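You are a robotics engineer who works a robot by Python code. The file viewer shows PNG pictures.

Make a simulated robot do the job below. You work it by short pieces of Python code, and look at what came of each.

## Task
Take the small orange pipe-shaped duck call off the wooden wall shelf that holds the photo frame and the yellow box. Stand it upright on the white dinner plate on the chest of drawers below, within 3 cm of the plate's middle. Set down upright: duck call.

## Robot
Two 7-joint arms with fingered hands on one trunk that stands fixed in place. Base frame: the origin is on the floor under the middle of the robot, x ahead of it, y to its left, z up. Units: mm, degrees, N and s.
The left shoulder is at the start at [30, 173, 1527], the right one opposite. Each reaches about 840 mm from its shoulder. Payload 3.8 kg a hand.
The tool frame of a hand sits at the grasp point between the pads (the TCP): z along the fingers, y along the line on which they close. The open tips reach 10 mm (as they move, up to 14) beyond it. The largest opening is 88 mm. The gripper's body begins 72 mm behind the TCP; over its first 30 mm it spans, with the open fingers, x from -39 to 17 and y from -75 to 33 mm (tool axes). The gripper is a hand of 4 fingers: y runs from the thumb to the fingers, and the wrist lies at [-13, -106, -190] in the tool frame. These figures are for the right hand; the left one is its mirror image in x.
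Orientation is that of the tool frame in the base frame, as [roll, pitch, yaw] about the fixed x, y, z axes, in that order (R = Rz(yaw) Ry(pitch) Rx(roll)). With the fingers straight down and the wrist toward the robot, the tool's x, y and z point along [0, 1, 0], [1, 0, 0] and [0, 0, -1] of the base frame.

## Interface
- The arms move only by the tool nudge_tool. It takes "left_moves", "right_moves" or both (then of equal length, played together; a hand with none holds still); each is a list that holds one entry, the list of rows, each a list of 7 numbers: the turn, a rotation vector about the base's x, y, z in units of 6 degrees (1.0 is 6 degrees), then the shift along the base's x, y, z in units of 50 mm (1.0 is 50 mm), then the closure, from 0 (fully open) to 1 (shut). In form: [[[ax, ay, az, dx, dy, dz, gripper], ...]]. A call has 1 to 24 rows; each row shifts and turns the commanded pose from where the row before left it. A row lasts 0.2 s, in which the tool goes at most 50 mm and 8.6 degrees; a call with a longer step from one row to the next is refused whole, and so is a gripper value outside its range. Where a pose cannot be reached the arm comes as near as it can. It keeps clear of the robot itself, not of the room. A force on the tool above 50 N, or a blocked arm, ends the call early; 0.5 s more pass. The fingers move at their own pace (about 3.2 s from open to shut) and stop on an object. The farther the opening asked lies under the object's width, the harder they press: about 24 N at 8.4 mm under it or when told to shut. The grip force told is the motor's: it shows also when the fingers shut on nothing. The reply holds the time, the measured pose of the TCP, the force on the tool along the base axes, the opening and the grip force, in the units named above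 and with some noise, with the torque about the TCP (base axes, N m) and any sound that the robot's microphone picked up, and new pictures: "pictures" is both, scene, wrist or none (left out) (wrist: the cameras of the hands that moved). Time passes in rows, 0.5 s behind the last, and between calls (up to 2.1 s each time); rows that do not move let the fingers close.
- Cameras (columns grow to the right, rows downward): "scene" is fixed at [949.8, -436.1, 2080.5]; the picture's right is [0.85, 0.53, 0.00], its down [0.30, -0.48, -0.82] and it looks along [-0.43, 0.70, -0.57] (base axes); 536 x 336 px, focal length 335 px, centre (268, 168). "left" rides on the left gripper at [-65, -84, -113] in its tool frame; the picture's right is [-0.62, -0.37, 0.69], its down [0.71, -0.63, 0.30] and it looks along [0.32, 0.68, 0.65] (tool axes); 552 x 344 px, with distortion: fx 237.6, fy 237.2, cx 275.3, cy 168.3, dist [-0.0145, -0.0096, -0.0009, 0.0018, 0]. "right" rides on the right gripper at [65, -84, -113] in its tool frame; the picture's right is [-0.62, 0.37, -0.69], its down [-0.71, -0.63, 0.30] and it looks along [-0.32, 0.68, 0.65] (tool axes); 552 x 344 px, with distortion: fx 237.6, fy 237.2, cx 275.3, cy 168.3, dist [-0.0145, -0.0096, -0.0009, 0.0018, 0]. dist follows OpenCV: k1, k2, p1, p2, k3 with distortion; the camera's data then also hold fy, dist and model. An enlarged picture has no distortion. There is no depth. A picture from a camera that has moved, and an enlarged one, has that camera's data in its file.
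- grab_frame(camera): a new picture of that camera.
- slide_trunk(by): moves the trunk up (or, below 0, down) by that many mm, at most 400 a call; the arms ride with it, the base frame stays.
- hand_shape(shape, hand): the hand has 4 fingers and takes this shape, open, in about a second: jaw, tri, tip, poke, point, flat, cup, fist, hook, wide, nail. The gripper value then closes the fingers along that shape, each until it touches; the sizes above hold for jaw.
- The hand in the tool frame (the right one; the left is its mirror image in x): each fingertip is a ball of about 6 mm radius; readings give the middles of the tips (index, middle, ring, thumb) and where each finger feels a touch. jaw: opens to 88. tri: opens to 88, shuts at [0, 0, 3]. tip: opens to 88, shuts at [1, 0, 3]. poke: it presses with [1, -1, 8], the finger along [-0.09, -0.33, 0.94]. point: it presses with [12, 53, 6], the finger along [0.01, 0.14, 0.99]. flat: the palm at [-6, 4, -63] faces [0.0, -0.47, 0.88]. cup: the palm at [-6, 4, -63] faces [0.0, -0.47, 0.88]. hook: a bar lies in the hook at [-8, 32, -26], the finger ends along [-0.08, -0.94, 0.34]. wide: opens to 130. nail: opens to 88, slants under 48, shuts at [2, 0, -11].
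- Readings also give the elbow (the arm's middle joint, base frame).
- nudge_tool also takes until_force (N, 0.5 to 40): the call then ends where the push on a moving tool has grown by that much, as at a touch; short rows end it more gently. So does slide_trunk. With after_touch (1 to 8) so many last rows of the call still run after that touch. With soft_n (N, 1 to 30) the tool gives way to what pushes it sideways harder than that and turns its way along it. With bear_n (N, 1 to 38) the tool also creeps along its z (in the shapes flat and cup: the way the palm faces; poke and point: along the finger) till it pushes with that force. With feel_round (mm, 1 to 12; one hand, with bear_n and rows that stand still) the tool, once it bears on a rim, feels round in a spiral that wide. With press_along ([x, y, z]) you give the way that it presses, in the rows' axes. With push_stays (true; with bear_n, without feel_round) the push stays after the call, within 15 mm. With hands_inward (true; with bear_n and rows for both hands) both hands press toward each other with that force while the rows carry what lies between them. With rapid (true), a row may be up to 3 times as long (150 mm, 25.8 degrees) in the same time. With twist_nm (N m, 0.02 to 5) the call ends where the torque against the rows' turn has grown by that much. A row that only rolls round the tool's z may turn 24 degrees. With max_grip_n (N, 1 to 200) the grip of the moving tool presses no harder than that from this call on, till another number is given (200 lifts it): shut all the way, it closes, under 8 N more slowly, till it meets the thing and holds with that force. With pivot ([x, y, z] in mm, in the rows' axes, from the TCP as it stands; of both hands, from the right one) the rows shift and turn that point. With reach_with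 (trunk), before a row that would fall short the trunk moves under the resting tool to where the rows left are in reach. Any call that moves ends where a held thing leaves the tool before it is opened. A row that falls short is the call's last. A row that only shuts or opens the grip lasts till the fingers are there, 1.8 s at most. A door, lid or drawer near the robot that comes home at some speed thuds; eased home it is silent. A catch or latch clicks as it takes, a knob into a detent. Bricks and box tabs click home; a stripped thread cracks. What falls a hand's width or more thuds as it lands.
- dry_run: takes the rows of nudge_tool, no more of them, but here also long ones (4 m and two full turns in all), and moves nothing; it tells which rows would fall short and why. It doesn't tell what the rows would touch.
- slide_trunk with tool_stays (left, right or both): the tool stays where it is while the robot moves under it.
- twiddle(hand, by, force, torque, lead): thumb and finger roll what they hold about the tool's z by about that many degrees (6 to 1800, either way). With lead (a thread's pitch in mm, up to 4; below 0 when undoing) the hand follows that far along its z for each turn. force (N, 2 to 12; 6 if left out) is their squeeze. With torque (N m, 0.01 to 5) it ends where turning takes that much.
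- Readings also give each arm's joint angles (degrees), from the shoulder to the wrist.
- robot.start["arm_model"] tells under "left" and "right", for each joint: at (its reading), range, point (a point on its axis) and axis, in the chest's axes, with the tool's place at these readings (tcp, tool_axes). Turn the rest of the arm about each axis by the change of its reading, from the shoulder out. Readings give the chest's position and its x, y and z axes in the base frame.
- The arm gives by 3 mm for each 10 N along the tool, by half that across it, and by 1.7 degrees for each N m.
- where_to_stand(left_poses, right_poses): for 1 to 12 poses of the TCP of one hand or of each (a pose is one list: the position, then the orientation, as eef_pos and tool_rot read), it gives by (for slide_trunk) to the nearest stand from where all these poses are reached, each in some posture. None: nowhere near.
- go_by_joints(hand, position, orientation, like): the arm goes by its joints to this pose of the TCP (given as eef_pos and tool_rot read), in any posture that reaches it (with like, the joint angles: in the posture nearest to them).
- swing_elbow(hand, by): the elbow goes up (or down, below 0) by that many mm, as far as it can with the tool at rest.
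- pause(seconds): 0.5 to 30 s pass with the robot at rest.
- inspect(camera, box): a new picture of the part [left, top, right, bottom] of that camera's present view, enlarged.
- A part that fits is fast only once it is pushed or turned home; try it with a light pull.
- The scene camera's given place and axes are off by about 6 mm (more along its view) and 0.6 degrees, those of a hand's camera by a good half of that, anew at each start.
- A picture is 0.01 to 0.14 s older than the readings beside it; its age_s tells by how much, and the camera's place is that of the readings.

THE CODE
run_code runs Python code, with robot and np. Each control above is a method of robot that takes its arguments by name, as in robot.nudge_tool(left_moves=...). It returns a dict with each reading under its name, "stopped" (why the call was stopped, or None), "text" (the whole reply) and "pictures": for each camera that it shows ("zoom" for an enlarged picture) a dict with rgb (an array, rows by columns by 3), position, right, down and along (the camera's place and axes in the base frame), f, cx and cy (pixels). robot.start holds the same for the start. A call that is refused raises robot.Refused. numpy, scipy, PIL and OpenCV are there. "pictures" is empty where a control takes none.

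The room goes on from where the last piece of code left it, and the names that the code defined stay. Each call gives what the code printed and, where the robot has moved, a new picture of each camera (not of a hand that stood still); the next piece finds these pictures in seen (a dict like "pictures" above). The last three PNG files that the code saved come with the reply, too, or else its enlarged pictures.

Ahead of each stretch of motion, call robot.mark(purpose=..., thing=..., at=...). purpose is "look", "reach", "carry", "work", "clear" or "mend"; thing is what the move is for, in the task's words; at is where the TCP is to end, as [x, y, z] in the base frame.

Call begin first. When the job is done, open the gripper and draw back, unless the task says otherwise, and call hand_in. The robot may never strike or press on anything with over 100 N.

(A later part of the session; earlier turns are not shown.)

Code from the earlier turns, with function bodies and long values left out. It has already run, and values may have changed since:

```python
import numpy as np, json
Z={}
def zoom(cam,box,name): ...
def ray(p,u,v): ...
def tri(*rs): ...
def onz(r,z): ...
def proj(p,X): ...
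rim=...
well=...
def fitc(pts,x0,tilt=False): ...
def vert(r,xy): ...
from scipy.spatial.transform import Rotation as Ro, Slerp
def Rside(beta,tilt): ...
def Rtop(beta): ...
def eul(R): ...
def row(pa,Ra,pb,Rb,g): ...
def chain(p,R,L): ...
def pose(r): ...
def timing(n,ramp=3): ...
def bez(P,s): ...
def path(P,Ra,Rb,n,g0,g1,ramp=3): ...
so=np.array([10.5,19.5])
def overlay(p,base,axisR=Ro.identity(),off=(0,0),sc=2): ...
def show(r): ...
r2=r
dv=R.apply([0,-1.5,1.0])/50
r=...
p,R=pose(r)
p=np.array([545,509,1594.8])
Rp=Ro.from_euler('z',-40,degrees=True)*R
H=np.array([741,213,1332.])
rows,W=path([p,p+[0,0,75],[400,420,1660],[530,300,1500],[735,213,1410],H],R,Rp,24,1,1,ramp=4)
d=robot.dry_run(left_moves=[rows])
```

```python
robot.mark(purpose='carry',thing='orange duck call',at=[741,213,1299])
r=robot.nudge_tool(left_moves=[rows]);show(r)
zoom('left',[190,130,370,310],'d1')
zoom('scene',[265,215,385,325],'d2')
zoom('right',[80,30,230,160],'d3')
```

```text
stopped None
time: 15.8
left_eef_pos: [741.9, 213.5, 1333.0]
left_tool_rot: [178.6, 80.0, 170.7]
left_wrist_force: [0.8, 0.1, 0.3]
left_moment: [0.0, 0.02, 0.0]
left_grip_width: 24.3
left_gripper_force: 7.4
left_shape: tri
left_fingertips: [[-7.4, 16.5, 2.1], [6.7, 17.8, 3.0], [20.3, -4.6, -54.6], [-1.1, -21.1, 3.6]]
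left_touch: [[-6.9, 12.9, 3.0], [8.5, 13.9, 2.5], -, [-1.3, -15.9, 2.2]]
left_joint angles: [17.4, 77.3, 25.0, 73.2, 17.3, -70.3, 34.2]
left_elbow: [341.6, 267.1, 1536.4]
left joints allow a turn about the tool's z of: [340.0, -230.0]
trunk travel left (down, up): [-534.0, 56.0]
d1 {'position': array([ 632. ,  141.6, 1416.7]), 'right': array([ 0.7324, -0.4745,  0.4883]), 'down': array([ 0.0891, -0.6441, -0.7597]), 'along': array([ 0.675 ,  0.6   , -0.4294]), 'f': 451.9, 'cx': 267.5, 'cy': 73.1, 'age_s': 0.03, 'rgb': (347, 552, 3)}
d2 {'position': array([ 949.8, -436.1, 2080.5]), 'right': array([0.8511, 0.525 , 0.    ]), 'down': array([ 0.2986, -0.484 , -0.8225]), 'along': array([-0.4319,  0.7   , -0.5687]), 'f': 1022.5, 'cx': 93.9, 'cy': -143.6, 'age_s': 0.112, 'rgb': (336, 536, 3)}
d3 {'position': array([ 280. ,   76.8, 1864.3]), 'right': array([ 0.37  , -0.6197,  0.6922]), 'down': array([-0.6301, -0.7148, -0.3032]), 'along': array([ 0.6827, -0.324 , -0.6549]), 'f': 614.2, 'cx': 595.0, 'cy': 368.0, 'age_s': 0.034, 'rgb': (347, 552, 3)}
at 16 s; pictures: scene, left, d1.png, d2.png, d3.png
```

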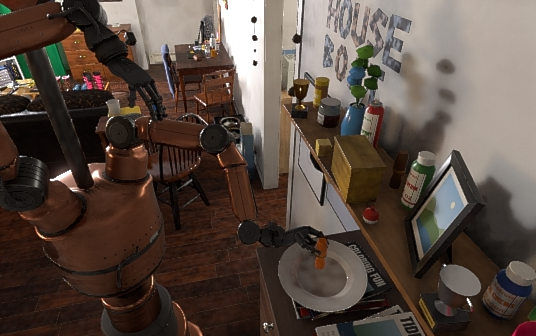

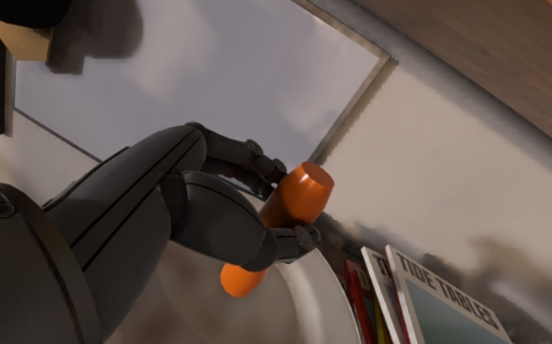

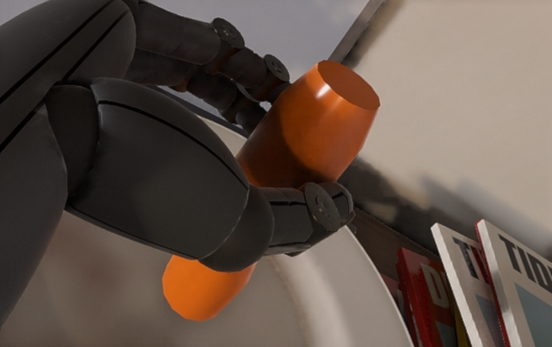

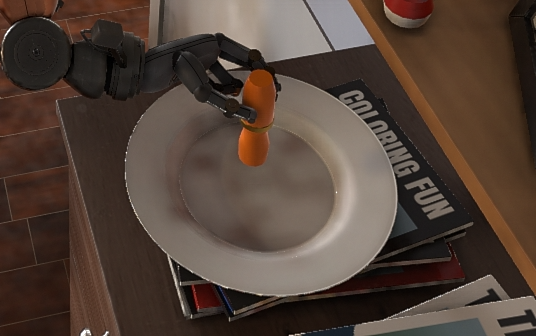

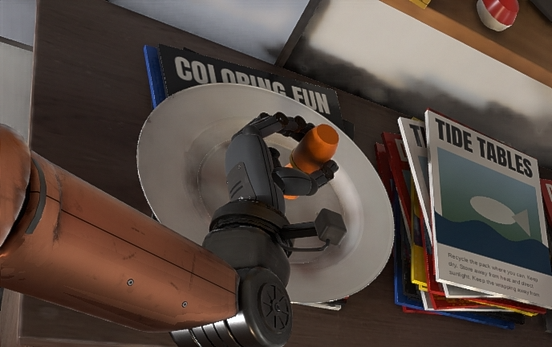

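```python
p,R=pose(r)
p2,R2=pose(r2)
topT=R2.inv().apply(np.array([545.6,509.8,1627.3])-p2)
top=p+R.apply(topT);print(top)
os_=proj(Z['d2'],top)-[261,77];or_=proj(Z['d3'],top)-[327,134];print(os_,or_,proj(Z['d1'],top))
def sh(pts): return {'z9':[tuple(np.array(q)+os_*1124.8/1022.5) for q in pts['z9']],'z6':[tuple(np.array(q)+or_) for q in pts['z6']]}
print(fitc(sh(rim),[700,200,1200,130]),fitc(sh(well),[700,200,1200,80]))
Z['L']=seen['left']
q=sh(rim);q['d1']=[(352,232),(385,282),(412,343)];q['L']=[(361,343)];q['z7']=rim['z7']
print(fitc(q,[700,200,1200,130]),fitc(q,[700,200,1200,130],True))
print('base',tri(ray(Z['d1'],193-2,291+2),ray(Z['d2'],252+os_[0],156+os_[1])), 'top',tri(ray(Z['d1'],349-2,84+2),ray(Z['d2'],261+os_[0],77+os_[1])))
zoom('scene',[295,225,350,280],'d4')
```

```text
[ 744.32816437  211.58185205 1365.50114961]
[10.89589387  9.23407365] [ 4.92241507 -9.308209  ] [345.2835314   85.47721431]
(array([ 755.766,  215.257, 1233.625,  134.561]), np.float64(1.082377006593414)) (array([ 755.206,  216.026, 1215.444,   77.856]), np.float64(1.4128834858248516))
(array([ 754.48 ,  215.313, 1231.998,  135.332]), np.float64(2.2713399369310445)) (array([ 7.543040e+02,  2.153770e+02,  1.231661e+03,  1.349990e+02,
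       -1.000000e-02, -1.000000e-03]), np.float64(2.2054728872206812))
base (array([ 745.3,  212.5, 1250.4]), [1.7, 1.7]) top (array([ 744.4,  211.1, 1365.9]), [0.1, 0.1])
d4 {'position': array([ 949.8, -436.1, 2080.5]), 'right': array([0.8511, 0.525 , 0.    ]), 'down': array([ 0.2986, -0.484 , -0.8225]), 'along': array([-0.4319,  0.7   , -0.5687]), 'f': 2045.1, 'cx': -64.9, 'cy': -348.2, 'age_s': 0.112, 'rgb': (336, 536, 3)}
at 16 s; pictures: d4.png
```

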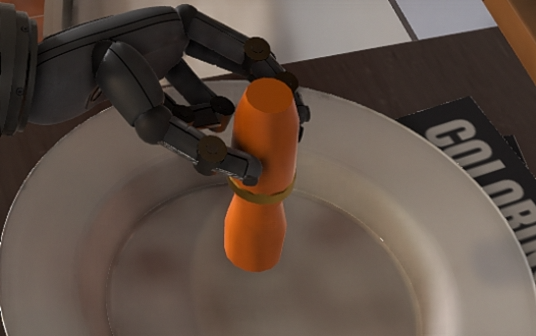

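```python
steps=[(2,.6,-2.5),(3,1,-4),(3,1,-4),(2,.6,-4.5),(1,.3,-5),(0,0,-5),(0,0,-4),(0,0,-2.5)]+[(0,0,-1.4)]*13
rows=[[0,0,0,a/50,b/50,c/50,1] for a,b,c in steps]
print(robot.dry_run(left_moves=[rows])['text'])
robot.mark(purpose='carry',thing='orange duck call',at=[753,217,1293])
r=robot.nudge_tool(left_moves=[rows],until_force=2.5);show(r)
zoom('left',[190,130,370,310],'e1')
zoom('scene',[295,232,350,287],'e2')
zoom('right',[80,30,230,160],'e3')
```

```text
every row is in reach
left fingertips at the last pose, as now bent (base frame): [[759.0, 233.0, 1290.0], [757.0, 234.0, 1275.0], [695.0, 221.0, 1271.0], [753.0, 196.0, 1283.0]]
stopped stopped in row 17 (left hand): the force on the tool changed by as much as was asked; the commanded pose now lies on the row's line, as far along as the tool got
time: 19.7
left_eef_pos: [752.7, 217.5, 1291.3]
left_tool_rot: [178.6, 80.0, 170.7]
left_wrist_force: [0.5, 0.1, 0.8]
left_moment: [0.05, 0.02, 0.03]
left_grip_width: 25.9
left_gripper_force: 7.4
left_shape: tri
left_fingertips: [[-7.4, 16.5, 2.1], [6.7, 17.8, 3.0], [20.3, -4.6, -54.6], [0.0, -20.2, 1.6]]
left_touch: [[-7.0, 12.4, 2.5], [7.6, 14.0, 3.4], -, [0.6, -16.2, 1.7]]
left_joint angles: [16.9, 84.4, 23.3, 63.5, 15.0, -66.8, 35.9]
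left_elbow: [345.5, 246.7, 1499.0]
left joints allow a turn about the tool's z of: [340.0, -230.0]
trunk travel left (down, up): [-533.0, 57.0]
stopped in row 17 (left hand): the force on the tool changed by as much as was asked; the commanded pose now lies on the row's line, as far along as the tool got
e1 {'position': array([ 643.4,  146.9, 1376.6]), 'right': array([ 0.7329, -0.4731,  0.4889]), 'down': array([ 0.0907, -0.6443, -0.7594]), 'along': array([ 0.6742,  0.6009, -0.4293]), 'f': 451.9, 'cx': 267.5, 'cy': 73.1, 'age_s': 0.042, 'rgb': (347, 552, 3)}
e2 {'position': array([ 949.8, -436.1, 2080.5]), 'right': array([0.8511, 0.525 , 0.    ]), 'down': array([ 0.2986, -0.484 , -0.8225]), 'along': array([-0.4319,  0.7   , -0.5687]), 'f': 2045.1, 'cx': -64.9, 'cy': -391.0, 'age_s': 0.09, 'rgb': (336, 536, 3)}
e3 {'position': array([ 280. ,   76.8, 1864.2]), 'right': array([ 0.37  , -0.6197,  0.6922]), 'down': array([-0.6301, -0.7148, -0.3032]), 'along': array([ 0.6827, -0.324 , -0.6549]), 'f': 614.2, 'cx': 595.0, 'cy': 368.0, 'age_s': 0.045, 'rgb': (347, 552, 3)}
at 20 s; pictures: scene, left, e1.png, e2.png, e3.png
```

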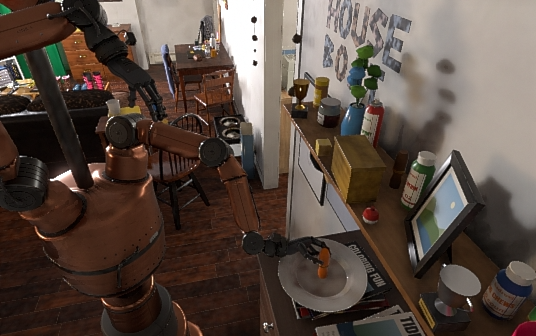

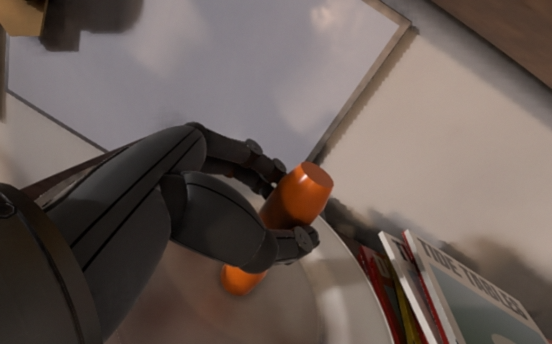

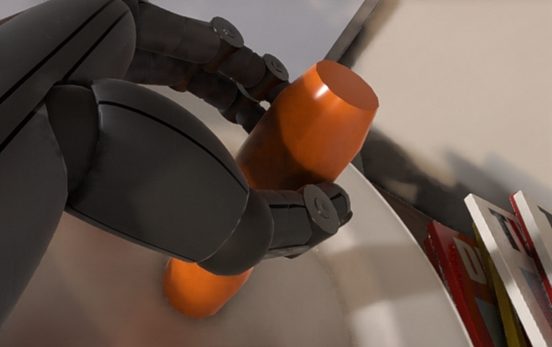

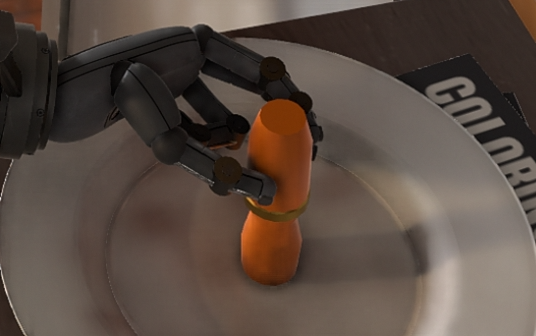

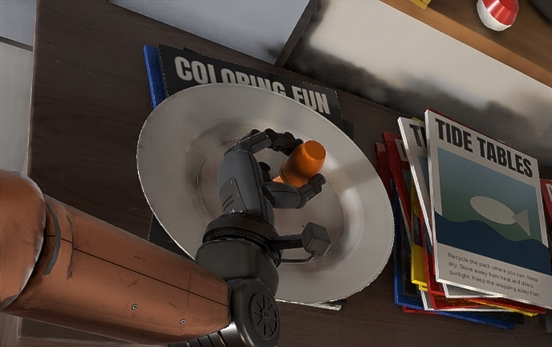

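```python
p,R=pose(r);zt=R.as_matrix()[:,2]
E=p-150*zt+[0,0,60]
back,W=path([p,p-90*zt,E],R,R,11,0.3,0.0)
for b_ in back: b_[6]=max(0.0,b_[6])
rows=[[0,0,0,0,0,0,0.55],[0,0,0,0,0,0,0.3]]+back
d=robot.dry_run(left_moves=[rows]);print(d['text'])
robot.mark(purpose='clear',thing='orange duck call',at=E.tolist())
r=robot.nudge_tool(left_moves=[rows]);show(r)
zoom('scene',[265,225,385,325],'f1')
zoom('scene',[270,60,400,170],'f2')
zoom('right',[80,30,230,160],'f3')
```

```text
max step 0.0 20.8
every row is in reach
left fingertips at the last pose, as now bent (base frame): [[613.0, 254.0, 1384.0], [610.0, 255.0, 1369.0], [549.0, 241.0, 1366.0], [606.0, 217.0, 1376.0]]
stopped None
time: 23.8
left_eef_pos: [603.8, 237.7, 1378.3]
left_tool_rot: [178.6, 80.0, 170.7]
left_wrist_force: [0.6, -0.2, 0.1]
left_moment: [0.0, 0.0, 0.0]
left_grip_width: 85.9
left_gripper_force: 0.0
left_shape: tri
left_fingertips: [[-7.6, 50.1, 1.8], [6.5, 49.6, 3.9], [20.9, -5.3, -46.1], [0.2, -50.3, 0.7]]
left_joint angles: [25.9, 58.3, 25.1, 114.7, 16.3, -89.5, 43.4]
left_elbow: [296.6, 330.7, 1621.1]
left joints allow a turn about the tool's z of: [350.0, -230.0]
trunk travel left (down, up): [-533.0, 57.0]
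f1 {'position': array([ 949.8, -436.1, 2080.5]), 'right': array([0.8511, 0.525 , 0.    ]), 'down': array([ 0.2986, -0.484 , -0.8225]), 'along': array([-0.4319,  0.7   , -0.5687]), 'f': 1124.8, 'cx': 76.5, 'cy': -191.5, 'age_s': 0.071, 'rgb': (336, 536, 3)}
f2 {'position': array([ 949.8, -436.1, 2080.5]), 'right': array([0.8511, 0.525 , 0.    ]), 'down': array([ 0.2986, -0.484 , -0.8225]), 'along': array([-0.4319,  0.7   , -0.5687]), 'f': 1022.5, 'cx': 63.3, 'cy': 329.9, 'age_s': 0.071, 'rgb': (336, 536, 3)}
f3 {'position': array([ 279.9,   76.8, 1864.3]), 'right': array([ 0.37  , -0.6197,  0.6922]), 'down': array([-0.6301, -0.7148, -0.3032]), 'along': array([ 0.6827, -0.3239, -0.6549]), 'f': 614.2, 'cx': 595.0, 'cy': 368.0, 'age_s': 0.027, 'rgb': (347, 552, 3)}
at 24 s; pictures: scene, left, f1.png, f2.png, f3.png
```

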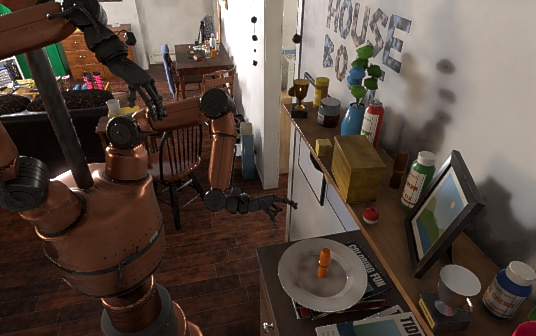

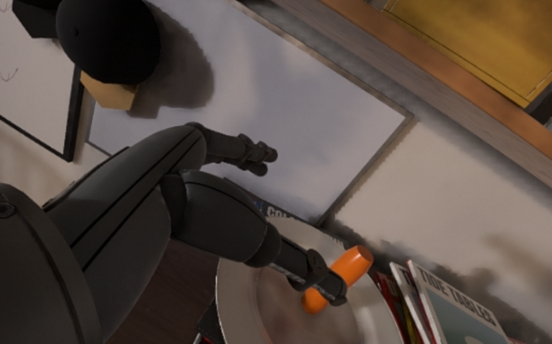

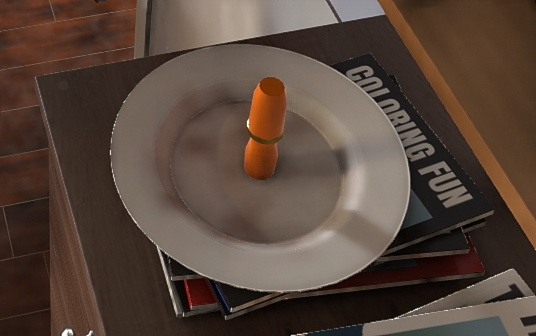

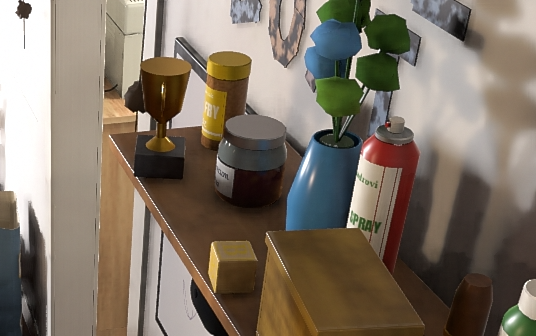

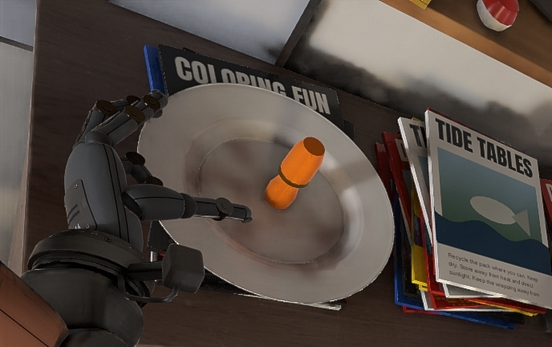

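```python
o=os_*1124.8/1022.5
T=tri(ray(Z['f1'],271.5+o[0],86+o[1]),ray(Z['f3'],314+or_[0],146+or_[1]))
B=tri(ray(Z['f1'],259.5+o[0],169+o[1]),ray(Z['f3'],278+or_[0],199+or_[1]))
print(T,B,np.linalg.norm(B[0][:2]-[755.5,215.5]))
```

```text
(array([ 756.9,  218. , 1324.3]), [0.8, 0.8]) (array([ 758.4,  216.3, 1214.6]), [1.0, 1.0]) 3.008321791298246
at 24 s; pictures: none, as the robot has not moved
```

Request:
hand_in()

```text
Handed in.
```

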